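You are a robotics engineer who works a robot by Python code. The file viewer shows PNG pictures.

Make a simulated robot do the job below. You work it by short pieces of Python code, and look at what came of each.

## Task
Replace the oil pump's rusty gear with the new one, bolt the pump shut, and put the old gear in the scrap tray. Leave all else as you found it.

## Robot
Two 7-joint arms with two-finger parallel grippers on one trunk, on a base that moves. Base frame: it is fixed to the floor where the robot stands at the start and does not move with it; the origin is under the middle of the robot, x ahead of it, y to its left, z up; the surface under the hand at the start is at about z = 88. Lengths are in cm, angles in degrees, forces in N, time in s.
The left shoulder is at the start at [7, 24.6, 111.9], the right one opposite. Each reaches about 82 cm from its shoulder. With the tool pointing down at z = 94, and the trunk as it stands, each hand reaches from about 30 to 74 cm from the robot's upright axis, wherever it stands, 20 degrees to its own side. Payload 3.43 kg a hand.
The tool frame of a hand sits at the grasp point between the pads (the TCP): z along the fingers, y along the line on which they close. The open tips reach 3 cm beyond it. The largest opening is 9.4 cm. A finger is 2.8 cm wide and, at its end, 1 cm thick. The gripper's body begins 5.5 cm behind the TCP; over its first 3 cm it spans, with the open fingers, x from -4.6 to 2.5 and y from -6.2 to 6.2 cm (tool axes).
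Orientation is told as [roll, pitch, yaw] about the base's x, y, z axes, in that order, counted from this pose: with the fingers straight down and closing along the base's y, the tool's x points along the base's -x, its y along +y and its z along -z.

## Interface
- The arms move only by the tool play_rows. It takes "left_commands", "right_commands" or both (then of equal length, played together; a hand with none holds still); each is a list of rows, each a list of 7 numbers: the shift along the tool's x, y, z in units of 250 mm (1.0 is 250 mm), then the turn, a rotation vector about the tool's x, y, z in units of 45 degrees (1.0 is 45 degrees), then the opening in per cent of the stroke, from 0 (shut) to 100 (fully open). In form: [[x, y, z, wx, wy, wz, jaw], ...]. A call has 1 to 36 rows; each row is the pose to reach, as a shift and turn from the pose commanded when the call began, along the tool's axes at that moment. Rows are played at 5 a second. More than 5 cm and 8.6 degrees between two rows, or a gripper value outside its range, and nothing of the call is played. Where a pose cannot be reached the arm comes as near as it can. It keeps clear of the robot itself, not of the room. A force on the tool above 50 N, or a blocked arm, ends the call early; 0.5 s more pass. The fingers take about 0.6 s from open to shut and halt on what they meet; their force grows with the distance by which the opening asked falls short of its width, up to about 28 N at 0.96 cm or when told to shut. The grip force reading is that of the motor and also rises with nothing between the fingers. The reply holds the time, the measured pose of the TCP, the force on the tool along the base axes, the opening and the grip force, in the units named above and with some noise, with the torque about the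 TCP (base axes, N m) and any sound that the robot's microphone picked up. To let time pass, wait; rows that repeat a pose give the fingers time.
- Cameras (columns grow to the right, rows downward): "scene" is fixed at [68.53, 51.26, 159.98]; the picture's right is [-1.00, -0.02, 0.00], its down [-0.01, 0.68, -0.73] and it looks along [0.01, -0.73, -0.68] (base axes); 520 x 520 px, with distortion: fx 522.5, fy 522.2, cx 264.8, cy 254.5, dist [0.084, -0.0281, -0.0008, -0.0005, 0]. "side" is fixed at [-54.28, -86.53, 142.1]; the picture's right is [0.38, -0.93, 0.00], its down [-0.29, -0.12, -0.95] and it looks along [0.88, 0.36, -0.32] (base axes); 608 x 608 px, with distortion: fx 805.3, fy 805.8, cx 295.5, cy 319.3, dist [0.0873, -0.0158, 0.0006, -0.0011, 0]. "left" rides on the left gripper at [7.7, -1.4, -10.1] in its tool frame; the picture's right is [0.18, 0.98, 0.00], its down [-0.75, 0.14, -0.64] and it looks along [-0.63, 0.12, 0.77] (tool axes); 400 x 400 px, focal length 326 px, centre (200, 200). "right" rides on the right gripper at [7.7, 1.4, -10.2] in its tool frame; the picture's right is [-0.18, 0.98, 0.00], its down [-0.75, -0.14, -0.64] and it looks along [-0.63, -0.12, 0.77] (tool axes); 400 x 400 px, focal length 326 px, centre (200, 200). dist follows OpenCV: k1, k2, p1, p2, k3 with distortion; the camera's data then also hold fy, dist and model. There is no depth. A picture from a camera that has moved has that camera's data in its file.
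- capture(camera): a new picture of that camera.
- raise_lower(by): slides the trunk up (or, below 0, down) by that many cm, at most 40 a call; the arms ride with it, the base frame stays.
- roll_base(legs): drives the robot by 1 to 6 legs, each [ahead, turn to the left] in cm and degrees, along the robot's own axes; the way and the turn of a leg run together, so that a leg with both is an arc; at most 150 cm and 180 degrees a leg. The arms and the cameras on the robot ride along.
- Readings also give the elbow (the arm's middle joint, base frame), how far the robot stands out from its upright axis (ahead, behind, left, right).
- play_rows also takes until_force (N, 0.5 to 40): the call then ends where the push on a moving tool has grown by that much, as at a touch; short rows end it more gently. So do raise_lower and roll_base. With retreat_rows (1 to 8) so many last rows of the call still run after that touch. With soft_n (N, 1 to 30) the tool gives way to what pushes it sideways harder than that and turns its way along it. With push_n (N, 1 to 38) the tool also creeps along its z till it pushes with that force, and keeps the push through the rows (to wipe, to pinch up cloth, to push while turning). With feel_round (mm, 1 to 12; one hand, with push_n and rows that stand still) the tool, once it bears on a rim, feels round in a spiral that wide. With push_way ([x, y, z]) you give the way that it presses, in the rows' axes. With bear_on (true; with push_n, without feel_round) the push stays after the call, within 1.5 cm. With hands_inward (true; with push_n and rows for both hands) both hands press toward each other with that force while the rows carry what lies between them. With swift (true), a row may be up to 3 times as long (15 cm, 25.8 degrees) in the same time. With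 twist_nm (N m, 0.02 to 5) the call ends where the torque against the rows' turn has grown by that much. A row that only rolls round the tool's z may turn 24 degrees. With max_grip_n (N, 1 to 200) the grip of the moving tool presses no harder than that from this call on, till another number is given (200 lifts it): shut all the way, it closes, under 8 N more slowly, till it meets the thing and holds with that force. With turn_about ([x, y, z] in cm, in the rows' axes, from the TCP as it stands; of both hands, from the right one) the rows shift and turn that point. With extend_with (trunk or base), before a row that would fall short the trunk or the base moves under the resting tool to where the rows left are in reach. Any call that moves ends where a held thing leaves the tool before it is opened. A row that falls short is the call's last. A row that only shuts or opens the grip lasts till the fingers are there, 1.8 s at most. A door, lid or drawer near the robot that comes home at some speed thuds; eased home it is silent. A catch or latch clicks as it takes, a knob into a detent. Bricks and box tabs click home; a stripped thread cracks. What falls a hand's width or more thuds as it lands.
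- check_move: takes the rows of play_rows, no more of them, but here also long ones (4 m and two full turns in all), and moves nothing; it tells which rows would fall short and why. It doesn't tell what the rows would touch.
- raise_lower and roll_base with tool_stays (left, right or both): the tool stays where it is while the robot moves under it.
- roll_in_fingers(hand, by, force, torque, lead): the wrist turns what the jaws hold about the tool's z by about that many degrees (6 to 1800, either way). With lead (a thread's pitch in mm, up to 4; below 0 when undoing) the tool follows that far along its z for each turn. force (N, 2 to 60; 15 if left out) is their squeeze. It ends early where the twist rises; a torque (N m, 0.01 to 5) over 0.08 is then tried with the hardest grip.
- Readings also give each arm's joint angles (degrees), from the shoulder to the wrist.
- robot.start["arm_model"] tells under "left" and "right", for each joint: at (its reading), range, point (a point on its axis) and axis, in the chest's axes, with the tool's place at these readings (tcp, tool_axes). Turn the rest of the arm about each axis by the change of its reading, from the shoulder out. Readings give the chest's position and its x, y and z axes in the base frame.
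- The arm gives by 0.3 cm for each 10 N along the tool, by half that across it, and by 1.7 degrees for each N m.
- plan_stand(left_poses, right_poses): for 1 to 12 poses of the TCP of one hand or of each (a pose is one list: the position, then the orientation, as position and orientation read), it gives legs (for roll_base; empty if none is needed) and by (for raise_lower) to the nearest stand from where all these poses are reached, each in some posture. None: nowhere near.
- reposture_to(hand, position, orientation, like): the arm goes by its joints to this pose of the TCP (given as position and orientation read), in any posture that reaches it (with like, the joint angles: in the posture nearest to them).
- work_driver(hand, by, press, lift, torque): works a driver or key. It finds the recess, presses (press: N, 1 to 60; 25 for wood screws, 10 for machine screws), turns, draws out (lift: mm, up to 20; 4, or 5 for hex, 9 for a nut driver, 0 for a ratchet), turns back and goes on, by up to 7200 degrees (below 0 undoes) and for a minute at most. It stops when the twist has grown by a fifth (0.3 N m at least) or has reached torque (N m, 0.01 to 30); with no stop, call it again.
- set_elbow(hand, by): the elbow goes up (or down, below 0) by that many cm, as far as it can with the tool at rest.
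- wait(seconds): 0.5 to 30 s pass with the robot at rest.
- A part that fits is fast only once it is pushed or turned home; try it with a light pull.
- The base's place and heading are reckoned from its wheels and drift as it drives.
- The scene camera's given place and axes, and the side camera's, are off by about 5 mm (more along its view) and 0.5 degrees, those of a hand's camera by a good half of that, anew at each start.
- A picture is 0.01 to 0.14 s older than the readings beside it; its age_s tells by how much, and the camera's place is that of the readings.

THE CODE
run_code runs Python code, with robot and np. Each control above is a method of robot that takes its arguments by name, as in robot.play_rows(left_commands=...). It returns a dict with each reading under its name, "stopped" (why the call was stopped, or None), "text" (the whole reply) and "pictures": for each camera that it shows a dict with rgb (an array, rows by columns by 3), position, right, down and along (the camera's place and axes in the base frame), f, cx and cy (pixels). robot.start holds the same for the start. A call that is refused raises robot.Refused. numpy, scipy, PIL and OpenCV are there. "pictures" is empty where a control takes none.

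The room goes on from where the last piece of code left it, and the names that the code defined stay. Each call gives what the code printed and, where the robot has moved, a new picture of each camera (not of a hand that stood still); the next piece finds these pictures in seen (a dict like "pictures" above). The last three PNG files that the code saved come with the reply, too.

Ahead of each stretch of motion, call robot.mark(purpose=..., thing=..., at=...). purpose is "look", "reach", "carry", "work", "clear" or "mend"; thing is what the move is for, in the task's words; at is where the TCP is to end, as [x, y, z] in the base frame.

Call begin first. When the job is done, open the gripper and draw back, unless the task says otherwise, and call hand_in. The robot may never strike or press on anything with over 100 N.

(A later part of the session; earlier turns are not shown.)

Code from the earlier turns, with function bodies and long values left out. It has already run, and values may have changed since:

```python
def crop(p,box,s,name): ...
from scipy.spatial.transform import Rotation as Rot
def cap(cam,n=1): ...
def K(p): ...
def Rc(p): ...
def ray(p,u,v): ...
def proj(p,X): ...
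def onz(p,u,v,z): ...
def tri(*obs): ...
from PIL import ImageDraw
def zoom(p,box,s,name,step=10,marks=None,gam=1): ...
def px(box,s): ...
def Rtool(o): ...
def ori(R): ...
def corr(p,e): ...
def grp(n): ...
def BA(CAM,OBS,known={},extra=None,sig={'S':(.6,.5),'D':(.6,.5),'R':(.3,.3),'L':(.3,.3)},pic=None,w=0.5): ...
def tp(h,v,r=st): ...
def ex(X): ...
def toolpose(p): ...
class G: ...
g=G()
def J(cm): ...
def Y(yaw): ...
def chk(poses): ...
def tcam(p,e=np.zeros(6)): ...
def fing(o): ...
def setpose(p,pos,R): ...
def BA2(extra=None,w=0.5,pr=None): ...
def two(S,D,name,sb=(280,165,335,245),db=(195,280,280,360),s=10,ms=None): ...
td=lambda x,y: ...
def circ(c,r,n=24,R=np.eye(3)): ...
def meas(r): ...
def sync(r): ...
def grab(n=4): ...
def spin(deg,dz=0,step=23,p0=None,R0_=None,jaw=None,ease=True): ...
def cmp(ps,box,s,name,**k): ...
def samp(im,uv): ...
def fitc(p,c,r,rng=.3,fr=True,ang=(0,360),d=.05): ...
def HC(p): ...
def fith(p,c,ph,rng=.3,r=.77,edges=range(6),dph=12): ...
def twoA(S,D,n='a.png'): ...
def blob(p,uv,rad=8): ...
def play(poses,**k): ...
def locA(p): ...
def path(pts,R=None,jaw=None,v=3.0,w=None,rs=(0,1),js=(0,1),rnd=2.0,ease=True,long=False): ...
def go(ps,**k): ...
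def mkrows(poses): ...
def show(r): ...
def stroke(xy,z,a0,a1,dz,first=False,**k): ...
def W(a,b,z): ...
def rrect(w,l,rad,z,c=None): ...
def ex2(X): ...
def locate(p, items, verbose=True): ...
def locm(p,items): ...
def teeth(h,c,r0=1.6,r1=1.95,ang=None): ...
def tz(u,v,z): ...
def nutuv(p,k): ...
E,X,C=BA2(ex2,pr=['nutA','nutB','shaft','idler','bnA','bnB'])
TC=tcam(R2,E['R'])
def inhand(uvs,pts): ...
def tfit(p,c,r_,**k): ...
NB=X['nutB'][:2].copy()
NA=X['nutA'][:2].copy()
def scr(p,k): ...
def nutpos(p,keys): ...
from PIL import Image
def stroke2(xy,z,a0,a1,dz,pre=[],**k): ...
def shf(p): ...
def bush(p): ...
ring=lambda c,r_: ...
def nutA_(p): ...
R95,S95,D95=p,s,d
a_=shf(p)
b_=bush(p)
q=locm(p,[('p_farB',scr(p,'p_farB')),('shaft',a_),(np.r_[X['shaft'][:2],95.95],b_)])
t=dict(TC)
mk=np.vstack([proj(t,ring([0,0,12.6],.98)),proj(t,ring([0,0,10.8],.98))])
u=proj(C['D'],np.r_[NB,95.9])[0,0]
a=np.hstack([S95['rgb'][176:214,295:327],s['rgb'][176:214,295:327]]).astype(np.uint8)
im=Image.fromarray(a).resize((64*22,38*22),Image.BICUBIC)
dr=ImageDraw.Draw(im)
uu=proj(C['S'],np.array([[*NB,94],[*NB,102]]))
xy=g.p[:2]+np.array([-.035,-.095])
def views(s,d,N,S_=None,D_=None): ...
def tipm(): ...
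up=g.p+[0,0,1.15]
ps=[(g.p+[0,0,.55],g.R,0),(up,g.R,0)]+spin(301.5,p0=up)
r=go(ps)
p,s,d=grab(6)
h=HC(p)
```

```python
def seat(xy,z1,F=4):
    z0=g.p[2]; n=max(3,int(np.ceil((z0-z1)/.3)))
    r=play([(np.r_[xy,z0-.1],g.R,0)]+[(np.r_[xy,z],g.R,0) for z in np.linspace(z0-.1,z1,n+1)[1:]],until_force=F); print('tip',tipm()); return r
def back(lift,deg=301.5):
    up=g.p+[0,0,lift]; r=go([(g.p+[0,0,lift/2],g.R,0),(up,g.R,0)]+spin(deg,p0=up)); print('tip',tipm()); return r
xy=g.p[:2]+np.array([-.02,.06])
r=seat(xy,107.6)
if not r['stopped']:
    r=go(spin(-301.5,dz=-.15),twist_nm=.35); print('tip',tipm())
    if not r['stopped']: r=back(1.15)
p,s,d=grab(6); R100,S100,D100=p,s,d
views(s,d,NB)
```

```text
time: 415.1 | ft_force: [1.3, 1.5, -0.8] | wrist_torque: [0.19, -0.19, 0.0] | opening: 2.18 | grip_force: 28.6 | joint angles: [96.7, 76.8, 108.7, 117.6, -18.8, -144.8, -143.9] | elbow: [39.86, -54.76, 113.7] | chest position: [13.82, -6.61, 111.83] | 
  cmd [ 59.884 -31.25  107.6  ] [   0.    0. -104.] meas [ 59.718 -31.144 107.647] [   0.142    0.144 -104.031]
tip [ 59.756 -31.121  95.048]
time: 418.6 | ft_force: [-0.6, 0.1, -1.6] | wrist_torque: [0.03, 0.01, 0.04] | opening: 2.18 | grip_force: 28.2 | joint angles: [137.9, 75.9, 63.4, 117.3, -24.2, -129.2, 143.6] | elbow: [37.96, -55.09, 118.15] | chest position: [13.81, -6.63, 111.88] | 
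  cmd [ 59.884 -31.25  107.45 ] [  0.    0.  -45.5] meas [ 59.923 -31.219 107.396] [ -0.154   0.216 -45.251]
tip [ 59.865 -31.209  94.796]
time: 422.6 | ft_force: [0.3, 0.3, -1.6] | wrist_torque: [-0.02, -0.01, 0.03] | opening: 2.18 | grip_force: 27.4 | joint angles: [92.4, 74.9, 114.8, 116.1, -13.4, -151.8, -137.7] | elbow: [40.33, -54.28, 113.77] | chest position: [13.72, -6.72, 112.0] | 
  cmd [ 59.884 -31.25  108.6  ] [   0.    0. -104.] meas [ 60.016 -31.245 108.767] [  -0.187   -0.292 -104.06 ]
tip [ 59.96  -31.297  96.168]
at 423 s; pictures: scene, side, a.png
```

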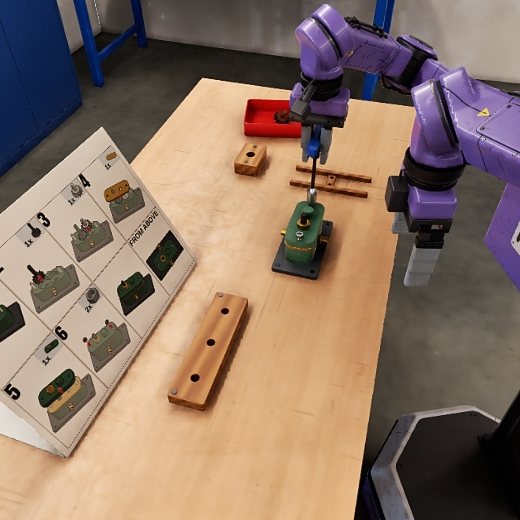

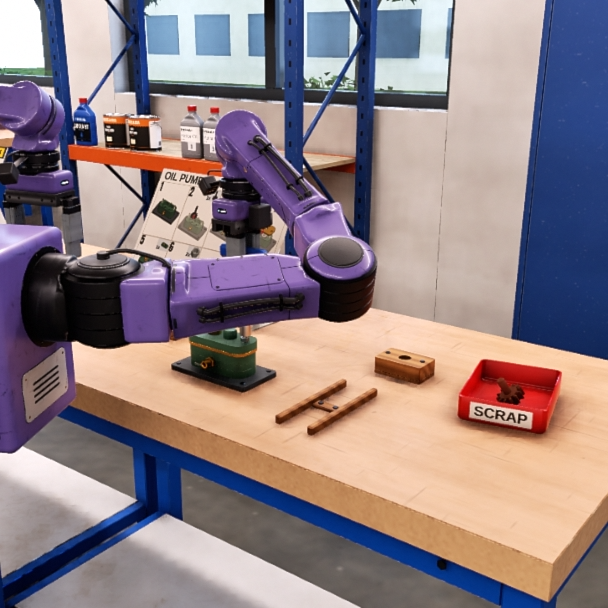

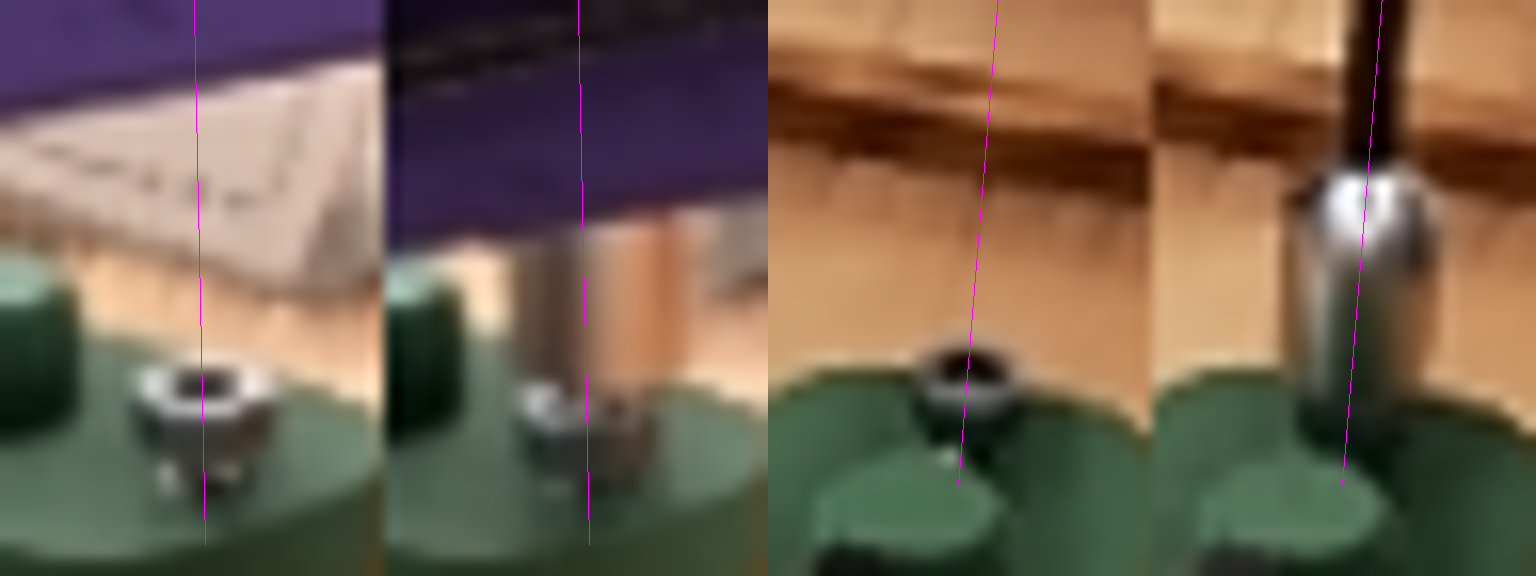

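```python
xy=g.p[:2]+np.array([.04,.07])
r=seat(xy,107.5)
if not r['stopped']:
    r=go(spin(-301.5,dz=-.02),twist_nm=.35); print('tip',tipm())
    if not r['stopped']: r=back(1.0)
p,s,d=grab(6); R101,S101,D101=p,s,d
views(s,d,NB)
```

```text
time: 424.1 | ft_force: [-0.5, 0.0, -0.5] | wrist_torque: [0.06, 0.03, 0.02] | opening: 2.18 | grip_force: 27.6 | joint angles: [89.7, 75.6, 115.9, 117.1, -16.9, -148.7, -140.3] | elbow: [40.12, -54.3, 113.15] | chest position: [13.73, -6.72, 112.0] | 
  cmd [ 59.924 -31.18  107.5  ] [   0.    0. -104.] meas [ 59.941 -31.225 107.612] [  -0.405   -0.267 -104.118]
tip [ 59.84  -31.26   95.013]
time: 427.6 | ft_force: [0.2, 0.3, -1.2] | wrist_torque: [0.05, 0.05, 0.03] | opening: 2.18 | grip_force: 28.0 | joint angles: [136.1, 75.8, 65.5, 117.2, -23.8, -130.2, 144.6] | elbow: [37.82, -54.94, 118.06] | chest position: [13.68, -6.67, 111.82] | 
  cmd [ 59.924 -31.18  107.48 ] [  0.    0.  -45.5] meas [ 59.961 -31.186 107.556] [ -0.494   0.137 -45.355]
tip [ 59.863 -31.24   94.956]
time: 431.6 | ft_force: [0.1, 0.8, -1.7] | wrist_torque: [0.0, -0.02, -0.01] | opening: 2.18 | grip_force: 27.8 | joint angles: [93.1, 75.1, 113.9, 116.3, -14.0, -151.0, -138.2] | elbow: [40.05, -54.27, 113.56] | chest position: [13.67, -6.68, 111.85] | 
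  cmd [ 59.924 -31.18  108.48 ] [   0.    0. -104.] meas [ 59.966 -31.229 108.519] [  -0.113   -0.344 -104.126]
tip [ 59.924 -31.296  95.919]
at 432 s; pictures: scene, side, a.png
```

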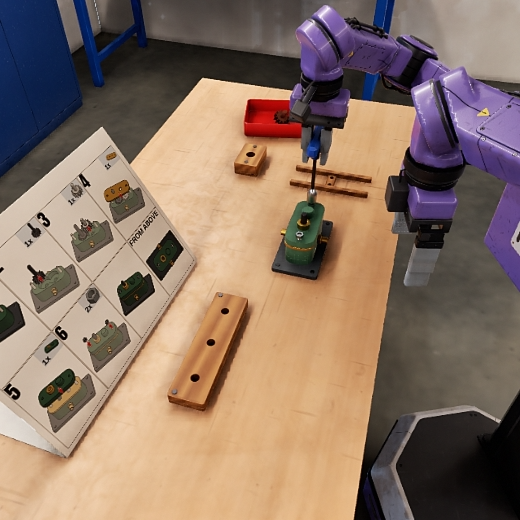

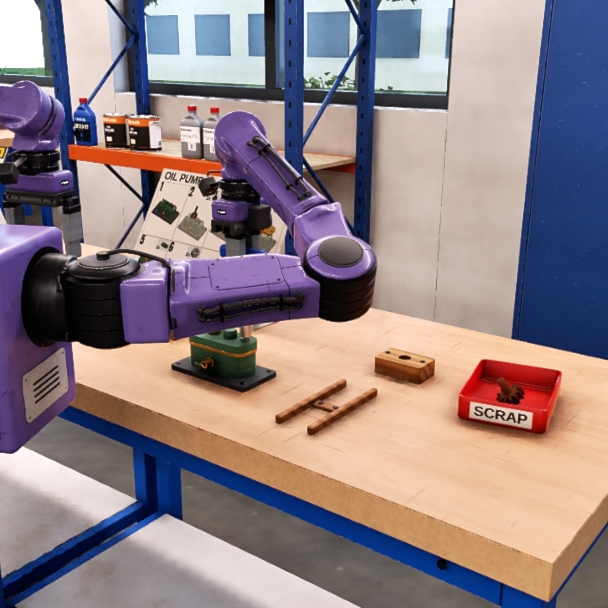

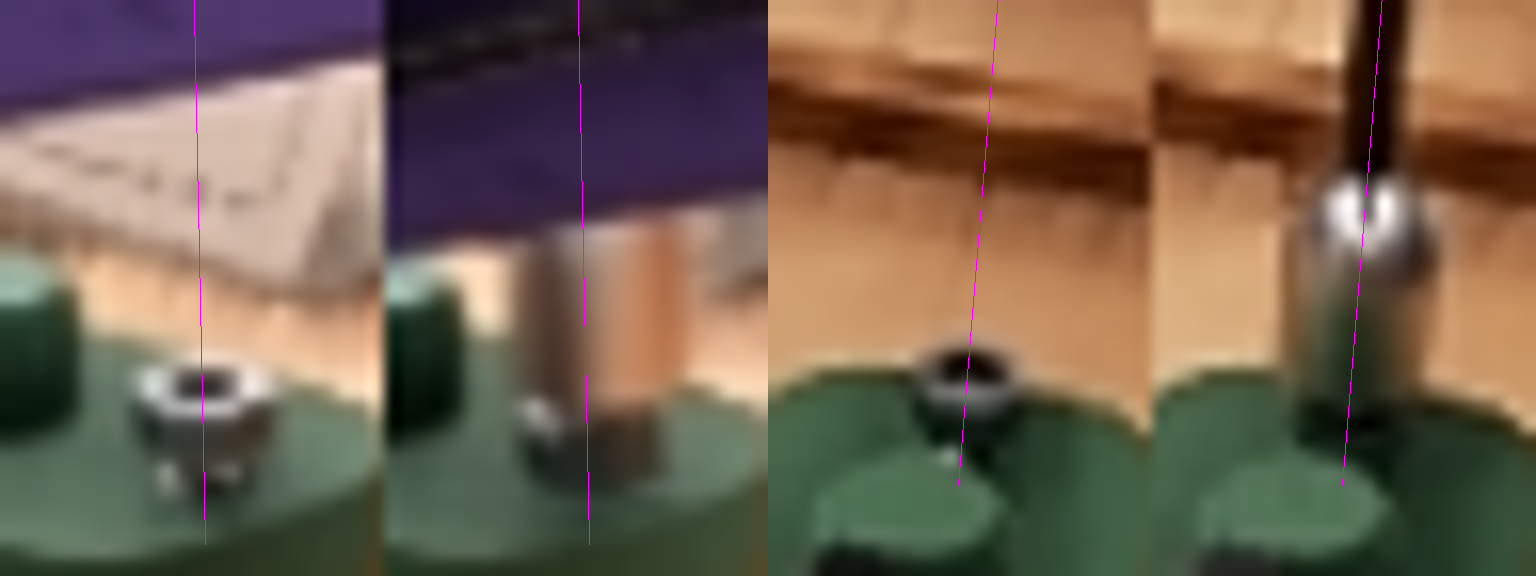

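```python
def spinl(steps,dz=0):
    cs=np.cumsum(steps); return [(g.p+[0,0,dz*c/cs[-1]],g.R@Rot.from_rotvec([0,0,np.radians(c)]).as_matrix(),0) for c in cs]
xy=g.p[:2]+np.array([.05,.08])
r=seat(xy,107.45)
if not r['stopped']:
    r=go(spinl([11]+[23]*6+[18,14]+[10]*12),twist_nm=.3); print('tip',tipm()); print(r['text'][-600:])
p,s,d=grab(6); R102,S102,D102=p,s,d
views(s,d,NB)
zoom(s,(0,120,210,470),4,'b.png')
```

```text
time: 433.0 | ft_force: [0.8, 0.9, -0.4] | wrist_torque: [0.05, 0.01, -0.01] | opening: 2.18 | grip_force: 28.4 | joint angles: [92.2, 75.0, 114.1, 116.5, -15.5, -149.7, -139.2] | elbow: [40.36, -54.61, 113.51] | chest position: [13.66, -6.68, 111.84] | stopped in row 5 (right hand): the force on the tool changed by as much as was asked; the commanded pose now lies on the row's line, as far along as the tool got | 
  cmd [ 59.974 -31.1   108.155] [   0.    0. -104.] meas [ 60.112 -31.063 108.155] [  -0.131   -0.381 -104.256]
tip [ 60.064 -31.137  95.555]
at 433 s; pictures: scene, right, side, a.png, b.png
```

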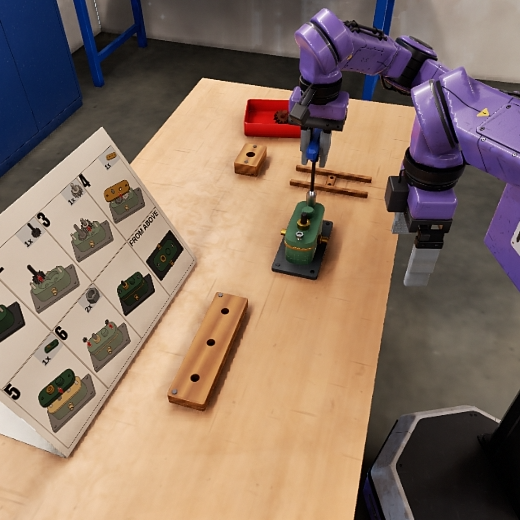

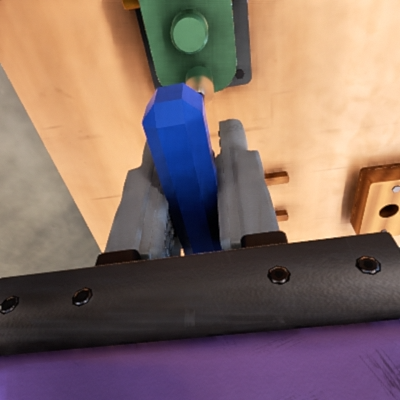

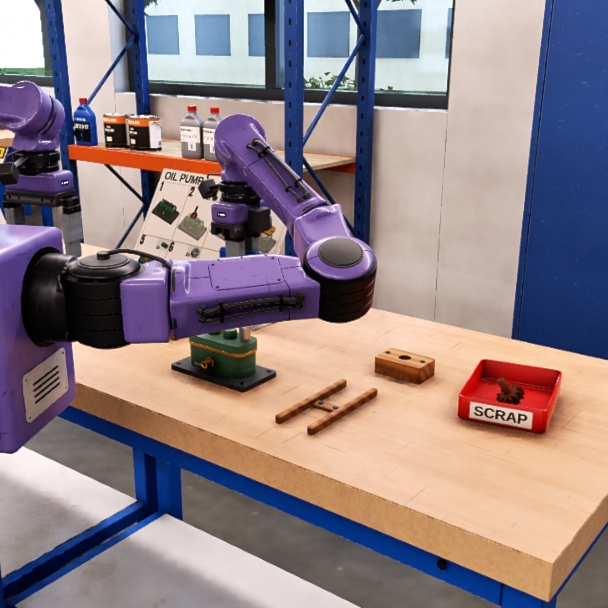

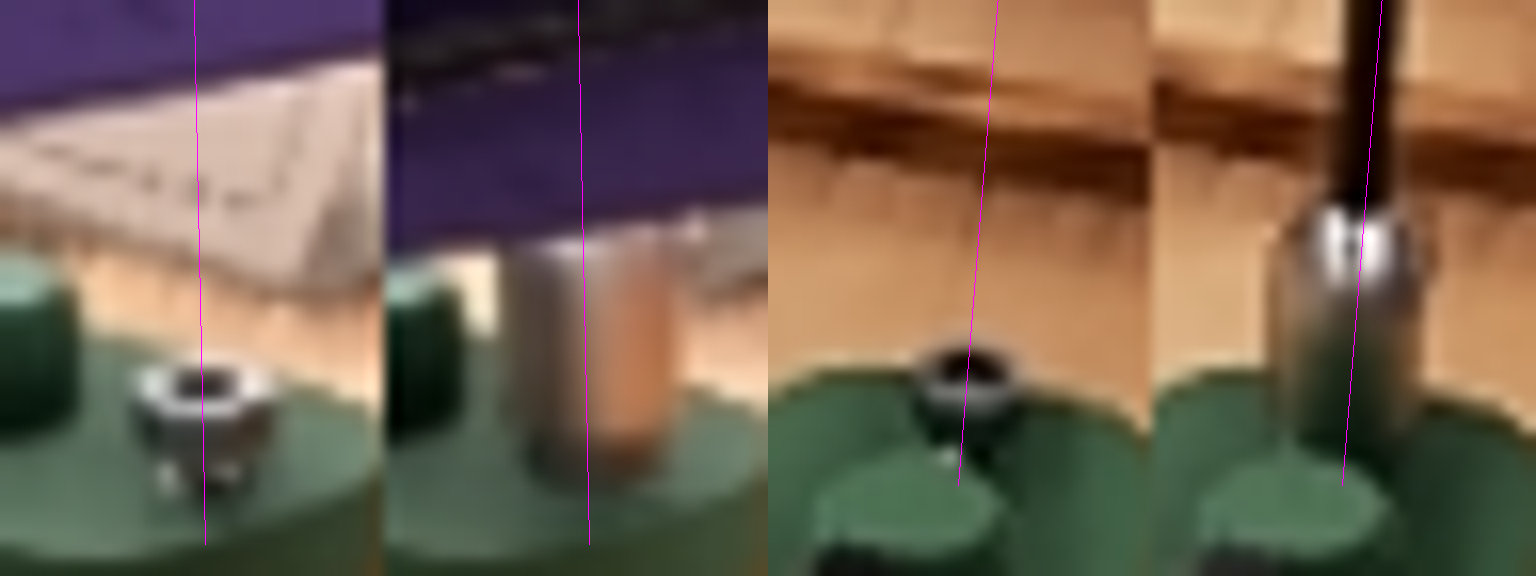

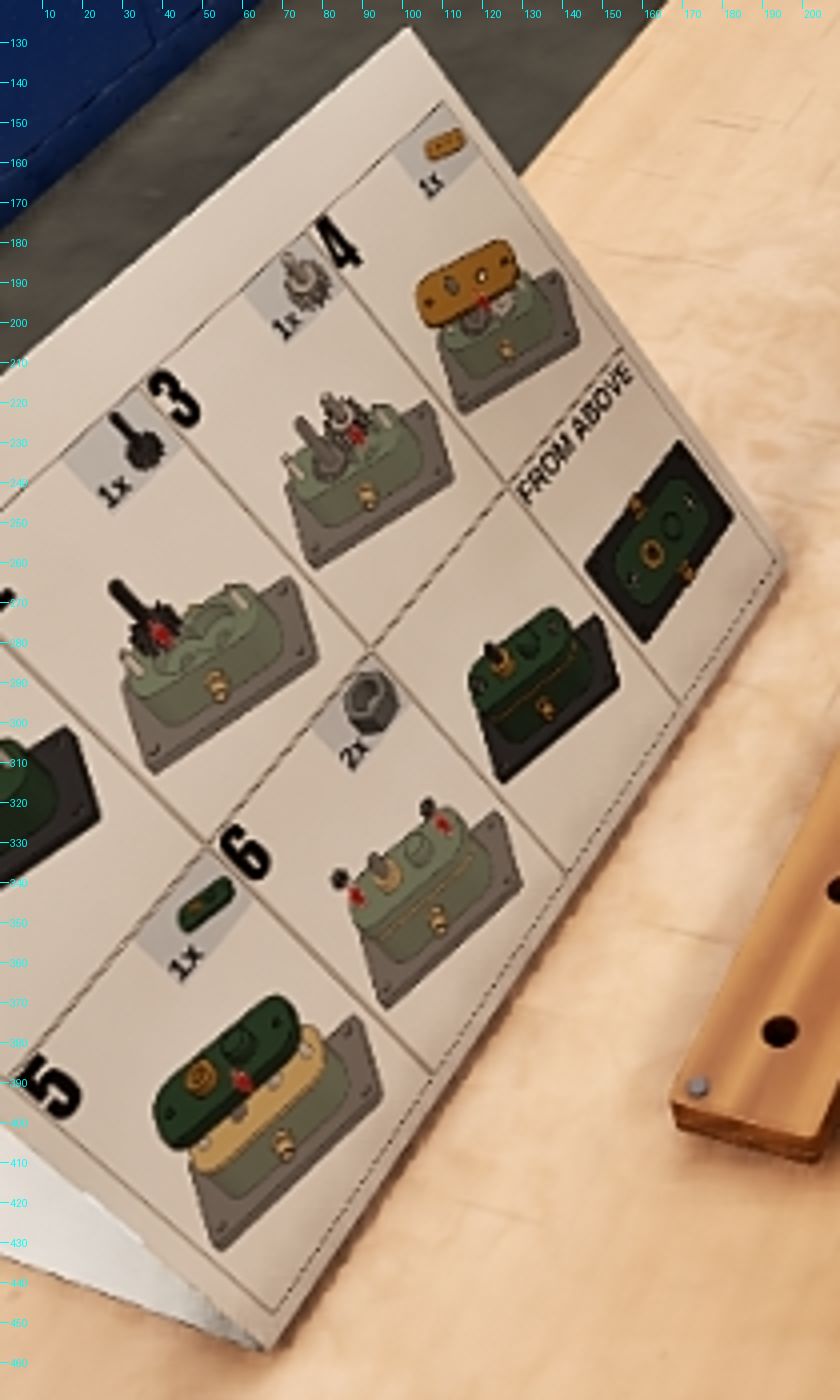

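```python
xy=g.p[:2]+np.array([-.13,-.05])
r=play([(np.r_[xy,z],g.R,0) for z in (108.22,108.12,107.95,107.7,107.45)],until_force=4); print('tip',tipm())
if not r['stopped']:
    r=go(spinl([11]+[23]*6+[18,14]+[10]*12),twist_nm=.3); print('tip',tipm()); print(r['text'][-600:])
p,s,d=grab(6); R102,S102,D102=p,s,d
views(s,d,NB)
```

```text
time: 434.5 | ft_force: [-0.1, 0.6, -0.8] | wrist_torque: [0.02, -0.02, -0.01] | opening: 2.18 | grip_force: 28.1 | joint angles: [92.3, 75.3, 114.0, 116.6, -15.5, -149.6, -139.4] | elbow: [40.2, -54.55, 113.63] | chest position: [13.67, -6.67, 111.84] | stopped in row 5 (right hand): the force on the tool changed by as much as was asked; the commanded pose now lies on the row's line, as far along as the tool got | 
  cmd [ 59.947 -31.11  108.168] [   0.    0. -104.] meas [ 59.957 -31.201 108.118] [  -0.179   -0.379 -104.2  ]
tip [ 59.898 -31.272  95.518]
at 434 s; pictures: scene, side, a.png
```

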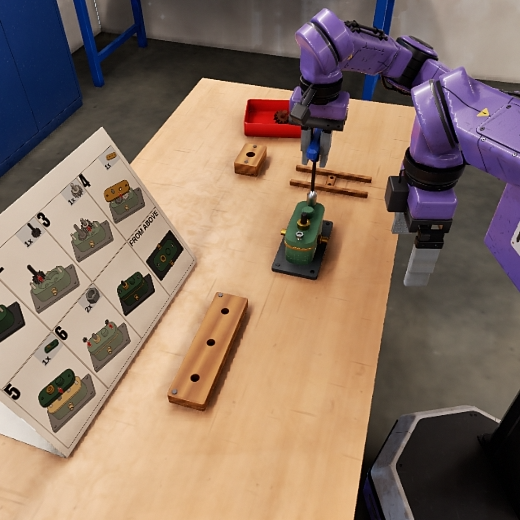

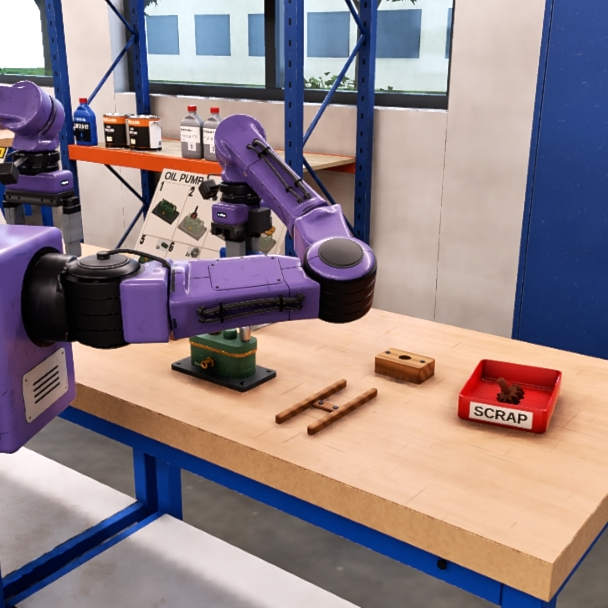

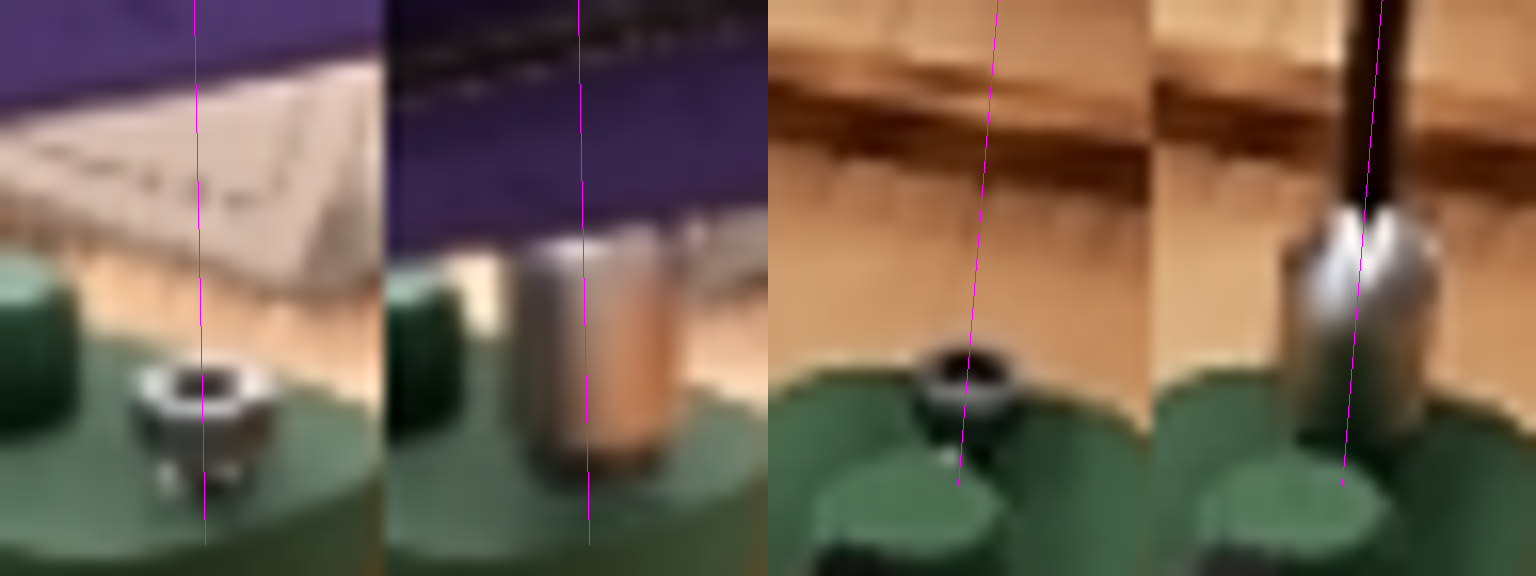

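```python
ps=spinl([5]+[9]*16)
ps=[(q_+[.03,.06,0],R_,j_) for q_,R_,j_ in ps]
r=play(ps,push_n=5,twist_nm=.3); print('tip',tipm()); print(r['text'][-400:])
p,s,d=grab(6); R103,S103,D103=p,s,d
views(s,d,NB)
```

```text
time: 438.5 | ft_force: [0.4, -1.7, 4.0] | wrist_torque: [-0.25, -0.06, 0.02] | opening: 2.18 | grip_force: 28.2 | joint angles: [119.7, 76.9, 83.2, 117.6, -23.0, -135.7, -2.7] | elbow: [38.49, -54.82, 116.32] | chest position: [13.68, -6.69, 111.75] | 
sync [ 59.887 -31.125 107.277] [ -0.173   0.128 106.935]
  cmd [ 59.887 -31.125 107.277] [ -0.173   0.128 106.935] meas [ 59.893 -31.151 107.397] [ -0.147   0.564 106.969]
tip [ 59.96  -31.26   94.798]
19.7, 76.9, 83.2, 117.6, -23.0, -135.7, -2.7]
right_elbow: [38.49, -54.82, 116.32]
right joints allow a turn about the tool's z of: [190.0, -190.0]
trunk travel left (down, up): [-69.9, 14.1]
robot x, y, heading: [13.65, -6.62, 10.8]
stands out: [46.0, 27.2, 36.2, 59.0]
chest position: [13.68, -6.69, 111.75]
chest axes: [[0.9819, 0.1893, 0.0003], [-0.1893, 0.9819, 0.0003], [-0.0002, -0.0004, 1.0]]
at 438 s; pictures: scene, right, side, a.png
```

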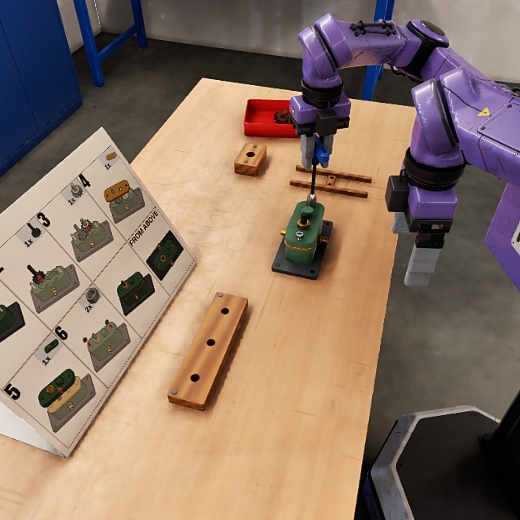

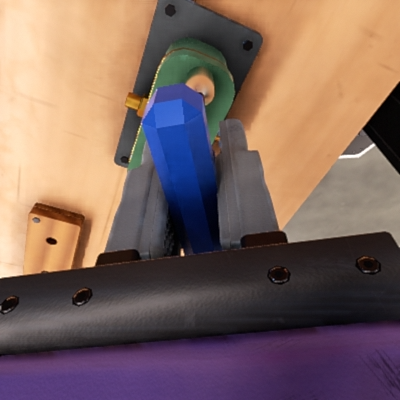

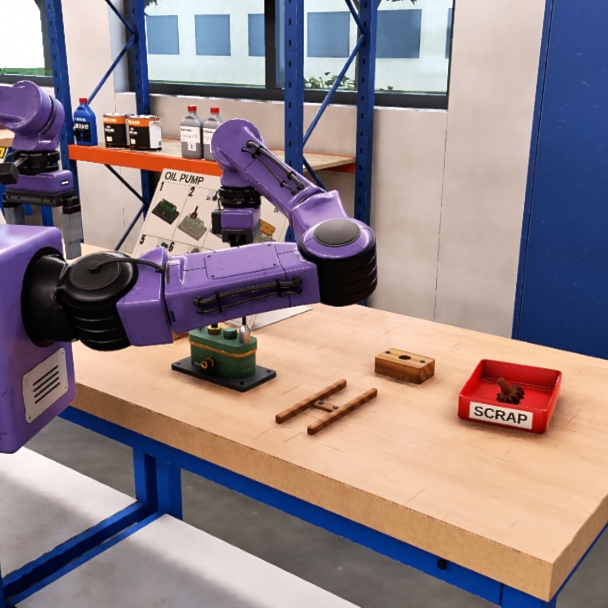

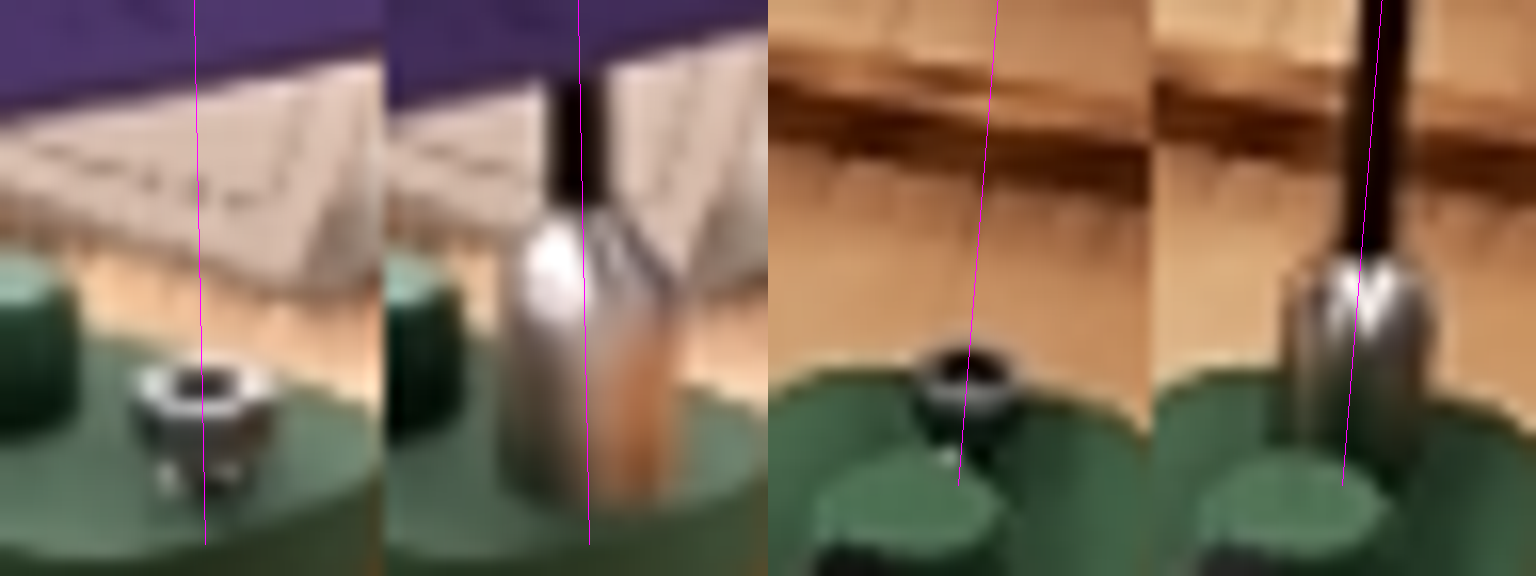

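```python
robot.mark(purpose="work",thing="second nut: tighten with the nut driver",at=[*NB,107.4])
ps=spinl([5]+[7]*21)
ps=[(q_+np.array([.02,-.08,.07])*min(1,(i+1)/2),R_,j_) for i,(q_,R_,j_) in enumerate(ps)]
r=go(ps,twist_nm=.3); print('tip',tipm()); print(r['text'][-400:])
p,s,d=grab(6); R104,S104,D104=p,s,d
views(s,d,NB)
```

```text
time: 442.8 | ft_force: [-0.3, -0.4, -0.4] | wrist_torque: [-0.03, 0.01, 0.01] | opening: 2.18 | grip_force: 27.6 | joint angles: [136.9, 75.7, 64.4, 117.3, -24.1, -129.7, 113.2] | elbow: [37.83, -54.76, 117.87] | chest position: [13.75, -6.63, 111.9] | stopped in row 19 (right hand): the torque grew by the amount asked; the commanded pose is now the measured one | 
sync [ 59.915 -31.154 107.49 ] [ -0.335   0.375 -14.408]
  cmd [ 59.915 -31.154 107.49 ] [ -0.335   0.375 -14.408] meas [ 59.911 -31.16  107.478] [ -0.388   0.379 -14.391]
tip [ 59.809 -31.222  94.878]
rn about the tool's z of: [70.0, -310.0]
trunk travel left (down, up): [-69.9, 14.1]
robot x, y, heading: [13.65, -6.62, 10.8]
stands out: [46.1, 27.2, 36.2, 59.2]
chest position: [13.75, -6.63, 111.9]
chest axes: [[0.9819, 0.1894, -0.0003], [-0.1894, 0.9819, 0.0001], [0.0003, 0.0, 1.0]]
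stopped in row 19 (right hand): the torque grew by the amount asked; the commanded pose is now the measured one
at 443 s; pictures: scene, right, side, a.png
```

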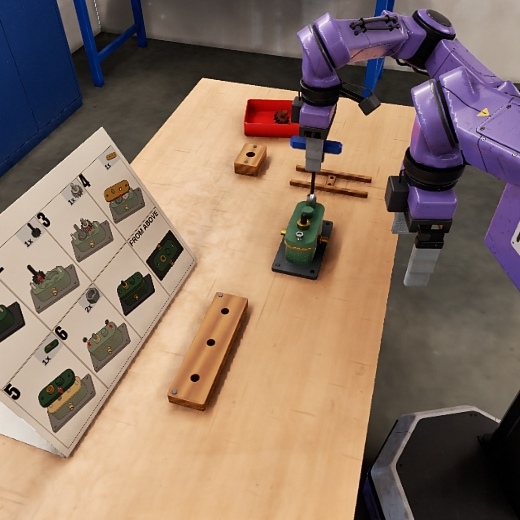

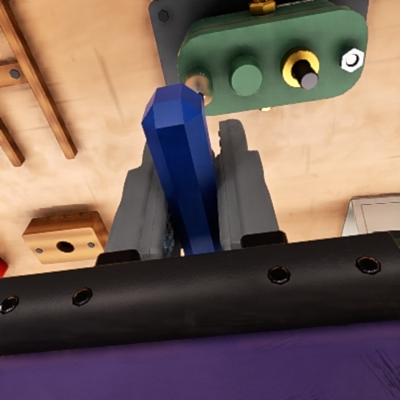

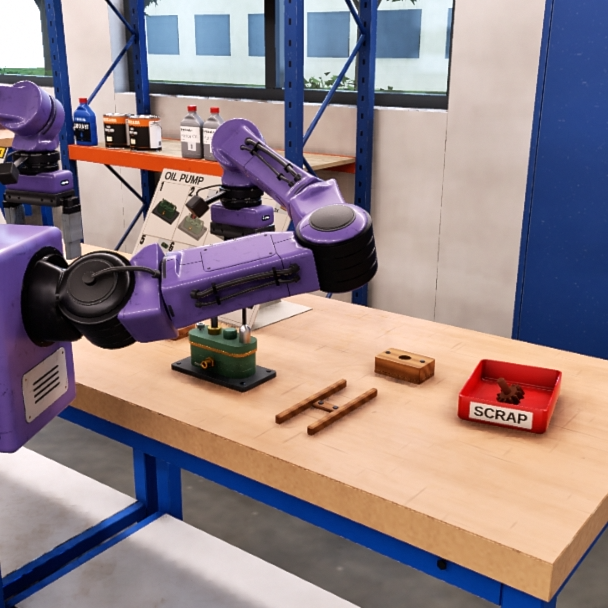

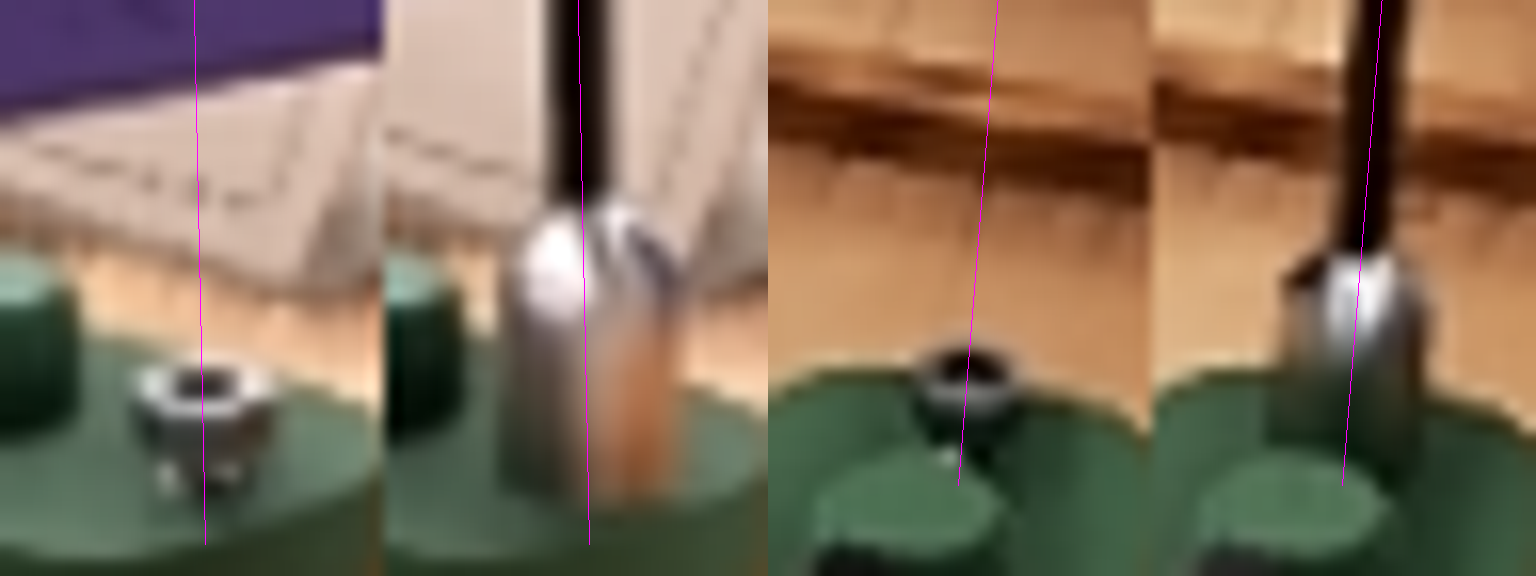

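```python
r=go(spinl([1.5]*5),twist_nm=.7); print('tip',tipm()); print(r['text'][-200:])
p,s,d=grab(6); R105,S105,D105=p,s,d
a=np.hstack([R104['rgb'][40:260,120:260],p['rgb'][40:260,120:260]]).astype(np.uint8)
Image.fromarray(a).resize((280*4,220*4),Image.BICUBIC).save('a.png')
```

```text
time: 444.4 | ft_force: [0.3, 0.2, -2.7] | wrist_torque: [0.0, -0.03, 0.45] | opening: 2.18 | grip_force: 28.2 | joint angles: [138.1, 75.5, 63.0, 117.2, -24.1, -129.2, 119.3] | elbow: [37.6, -55.33, 118.28] | chest position: [13.75, -6.66, 111.9] | 
  cmd [ 59.915 -31.154 107.49 ] [ -0.381   0.328 -21.908] meas [ 59.955 -31.165 107.418] [ -0.318   0.416 -20.859]
tip [ 59.845 -31.198  94.819]
, y, heading: [13.65, -6.62, 10.8]
stands out: [46.1, 27.2, 36.2, 59.2]
chest position: [13.75, -6.66, 111.9]
chest axes: [[0.9819, 0.1894, -0.0002], [-0.1894, 0.9819, 0.0004], [0.0003, -0.0003, 1.0]]
at 444 s; pictures: scene, right, side, a.png
```

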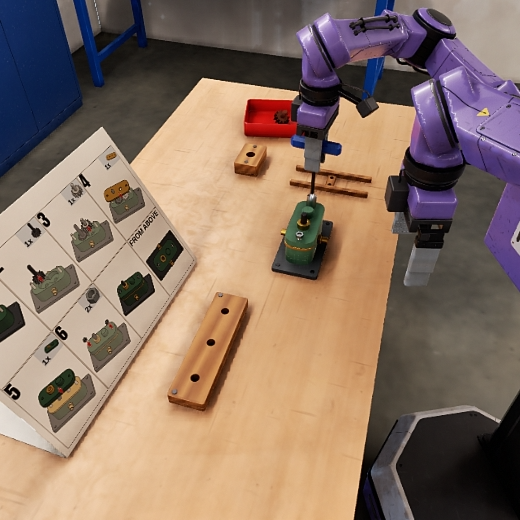

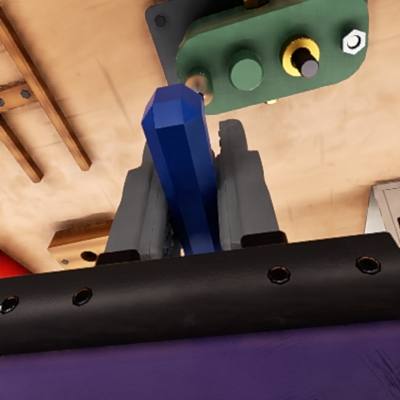

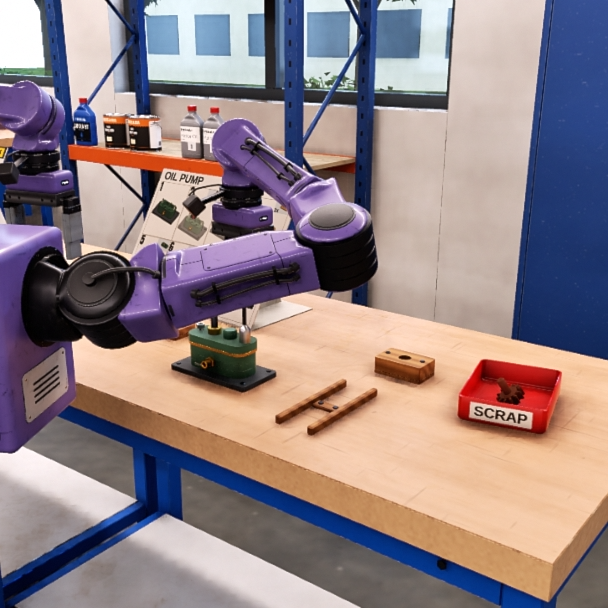

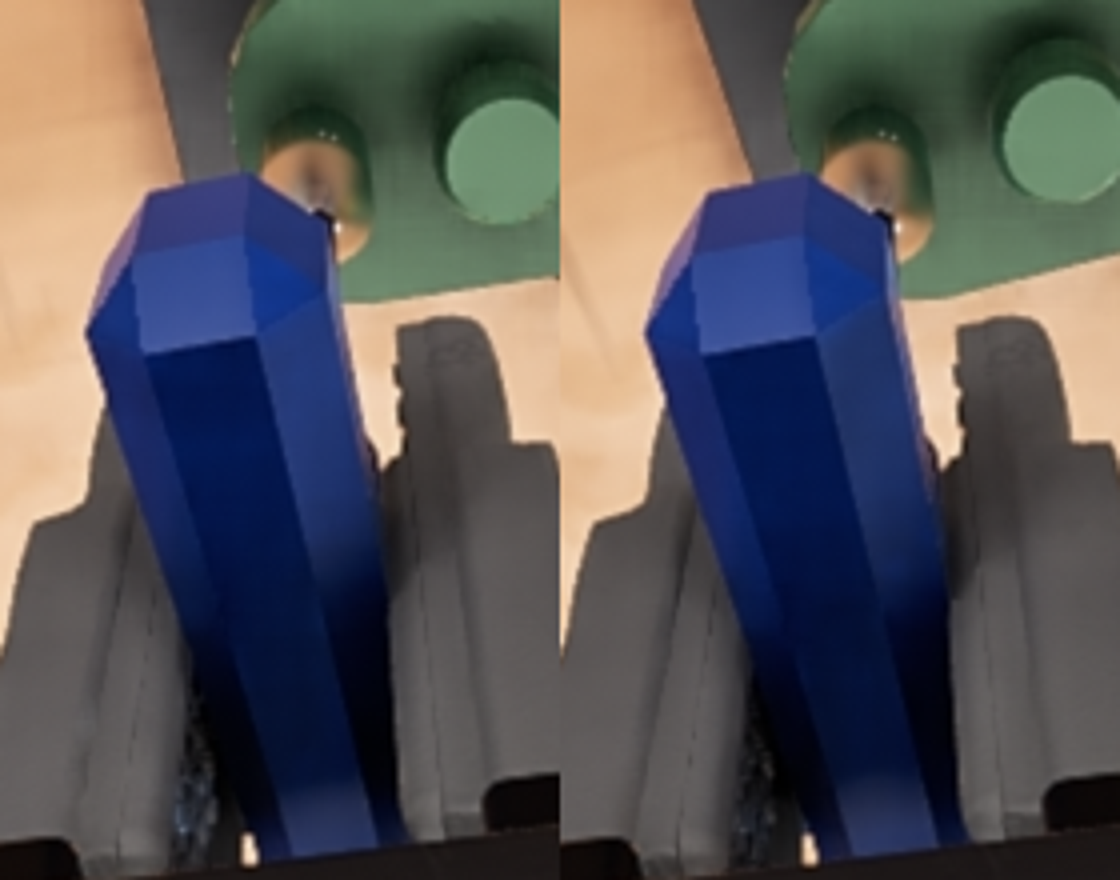

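```python
r=go(spinl([2]+[3]*7+[2]),twist_nm=.7); print('tip',tipm()); print(r['text'][-200:])
p,s,d=grab(6); R106,S106,D106=p,s,d
a=np.hstack([R104['rgb'][40:260,120:260],p['rgb'][40:260,120:260]]).astype(np.uint8)
Image.fromarray(a).resize((280*4,220*4),Image.BICUBIC).save('a.png')
```

```text
time: 447.0 | ft_force: [0.8, -0.7, 3.2] | wrist_torque: [0.08, 0.12, 0.89] | opening: 2.24 | grip_force: 28.2 | joint angles: [142.9, 75.1, 57.9, 117.5, -24.9, -127.2, 142.4] | elbow: [37.49, -55.07, 118.62] | chest position: [13.71, -6.62, 111.9] | 
  cmd [ 59.915 -31.154 107.49 ] [ -0.484   0.136 -46.907] meas [ 59.895 -31.248 107.49 ] [ -0.267  -0.178 -45.787]
tip [ 59.88  -31.317  94.89 ]
, y, heading: [13.65, -6.62, 10.8]
stands out: [46.1, 27.2, 36.3, 59.2]
chest position: [13.71, -6.62, 111.9]
chest axes: [[0.9819, 0.1894, 0.0001], [-0.1894, 0.9819, -0.0001], [-0.0001, 0.0001, 1.0]]
at 447 s; pictures: scene, right, side, a.png
```

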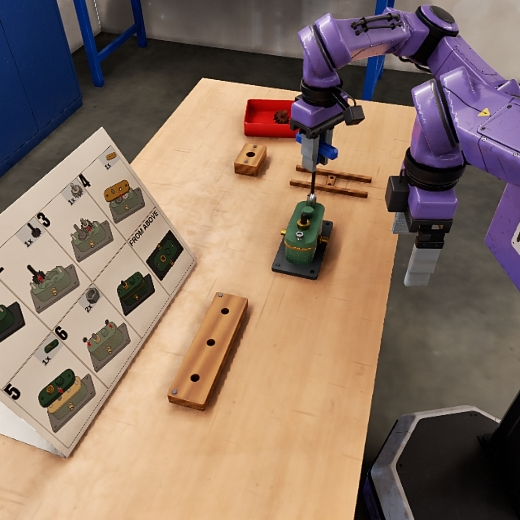

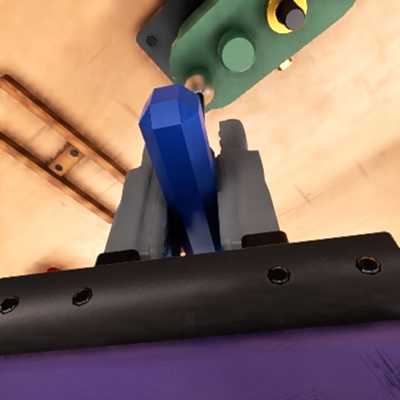

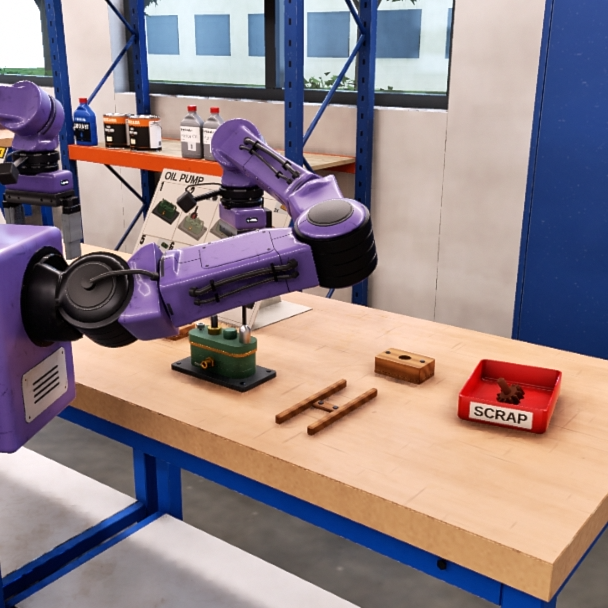

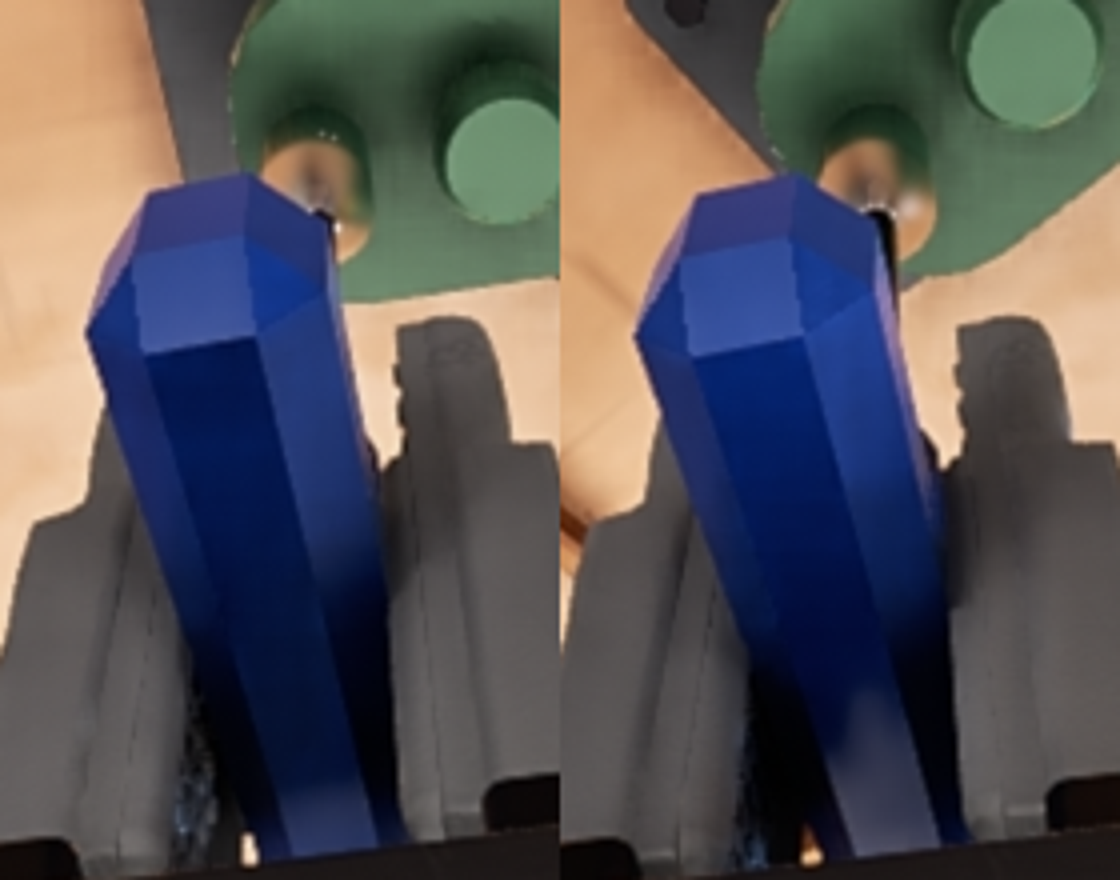

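```python
r=go(spinl([2,2.5,2.5,2]),twist_nm=.5); print('tip',tipm()); print(r['text'][-200:])
p,s,d=grab(6); R107,S107,D107=p,s,d
a=np.hstack([R104['rgb'][40:260,120:260],p['rgb'][40:260,120:260]]).astype(np.uint8)
Image.fromarray(a).resize((280*4,220*4),Image.BICUBIC).save('a.png')
```

```text
time: 448.3 | ft_force: [-0.3, -0.3, 0.3] | wrist_torque: [0.07, 0.06, 0.94] | opening: 2.37 | grip_force: 27.6 | joint angles: [142.6, 75.3, 58.3, 117.5, -24.8, -127.4, 151.4] | elbow: [37.71, -54.89, 118.71] | chest position: [13.74, -6.64, 111.9] | 
  cmd [ 59.915 -31.154 107.49 ] [ -0.499   0.059 -55.907] meas [ 59.893 -31.207 107.451] [ -0.126   0.039 -54.56 ]
tip [ 59.866 -31.216  94.851]
, y, heading: [13.65, -6.62, 10.8]
stands out: [46.1, 27.2, 36.2, 59.2]
chest position: [13.74, -6.64, 111.9]
chest axes: [[0.9819, 0.1893, -0.0002], [-0.1893, 0.9819, 0.0001], [0.0002, -0.0001, 1.0]]
at 448 s; pictures: scene, right, side, a.png
```

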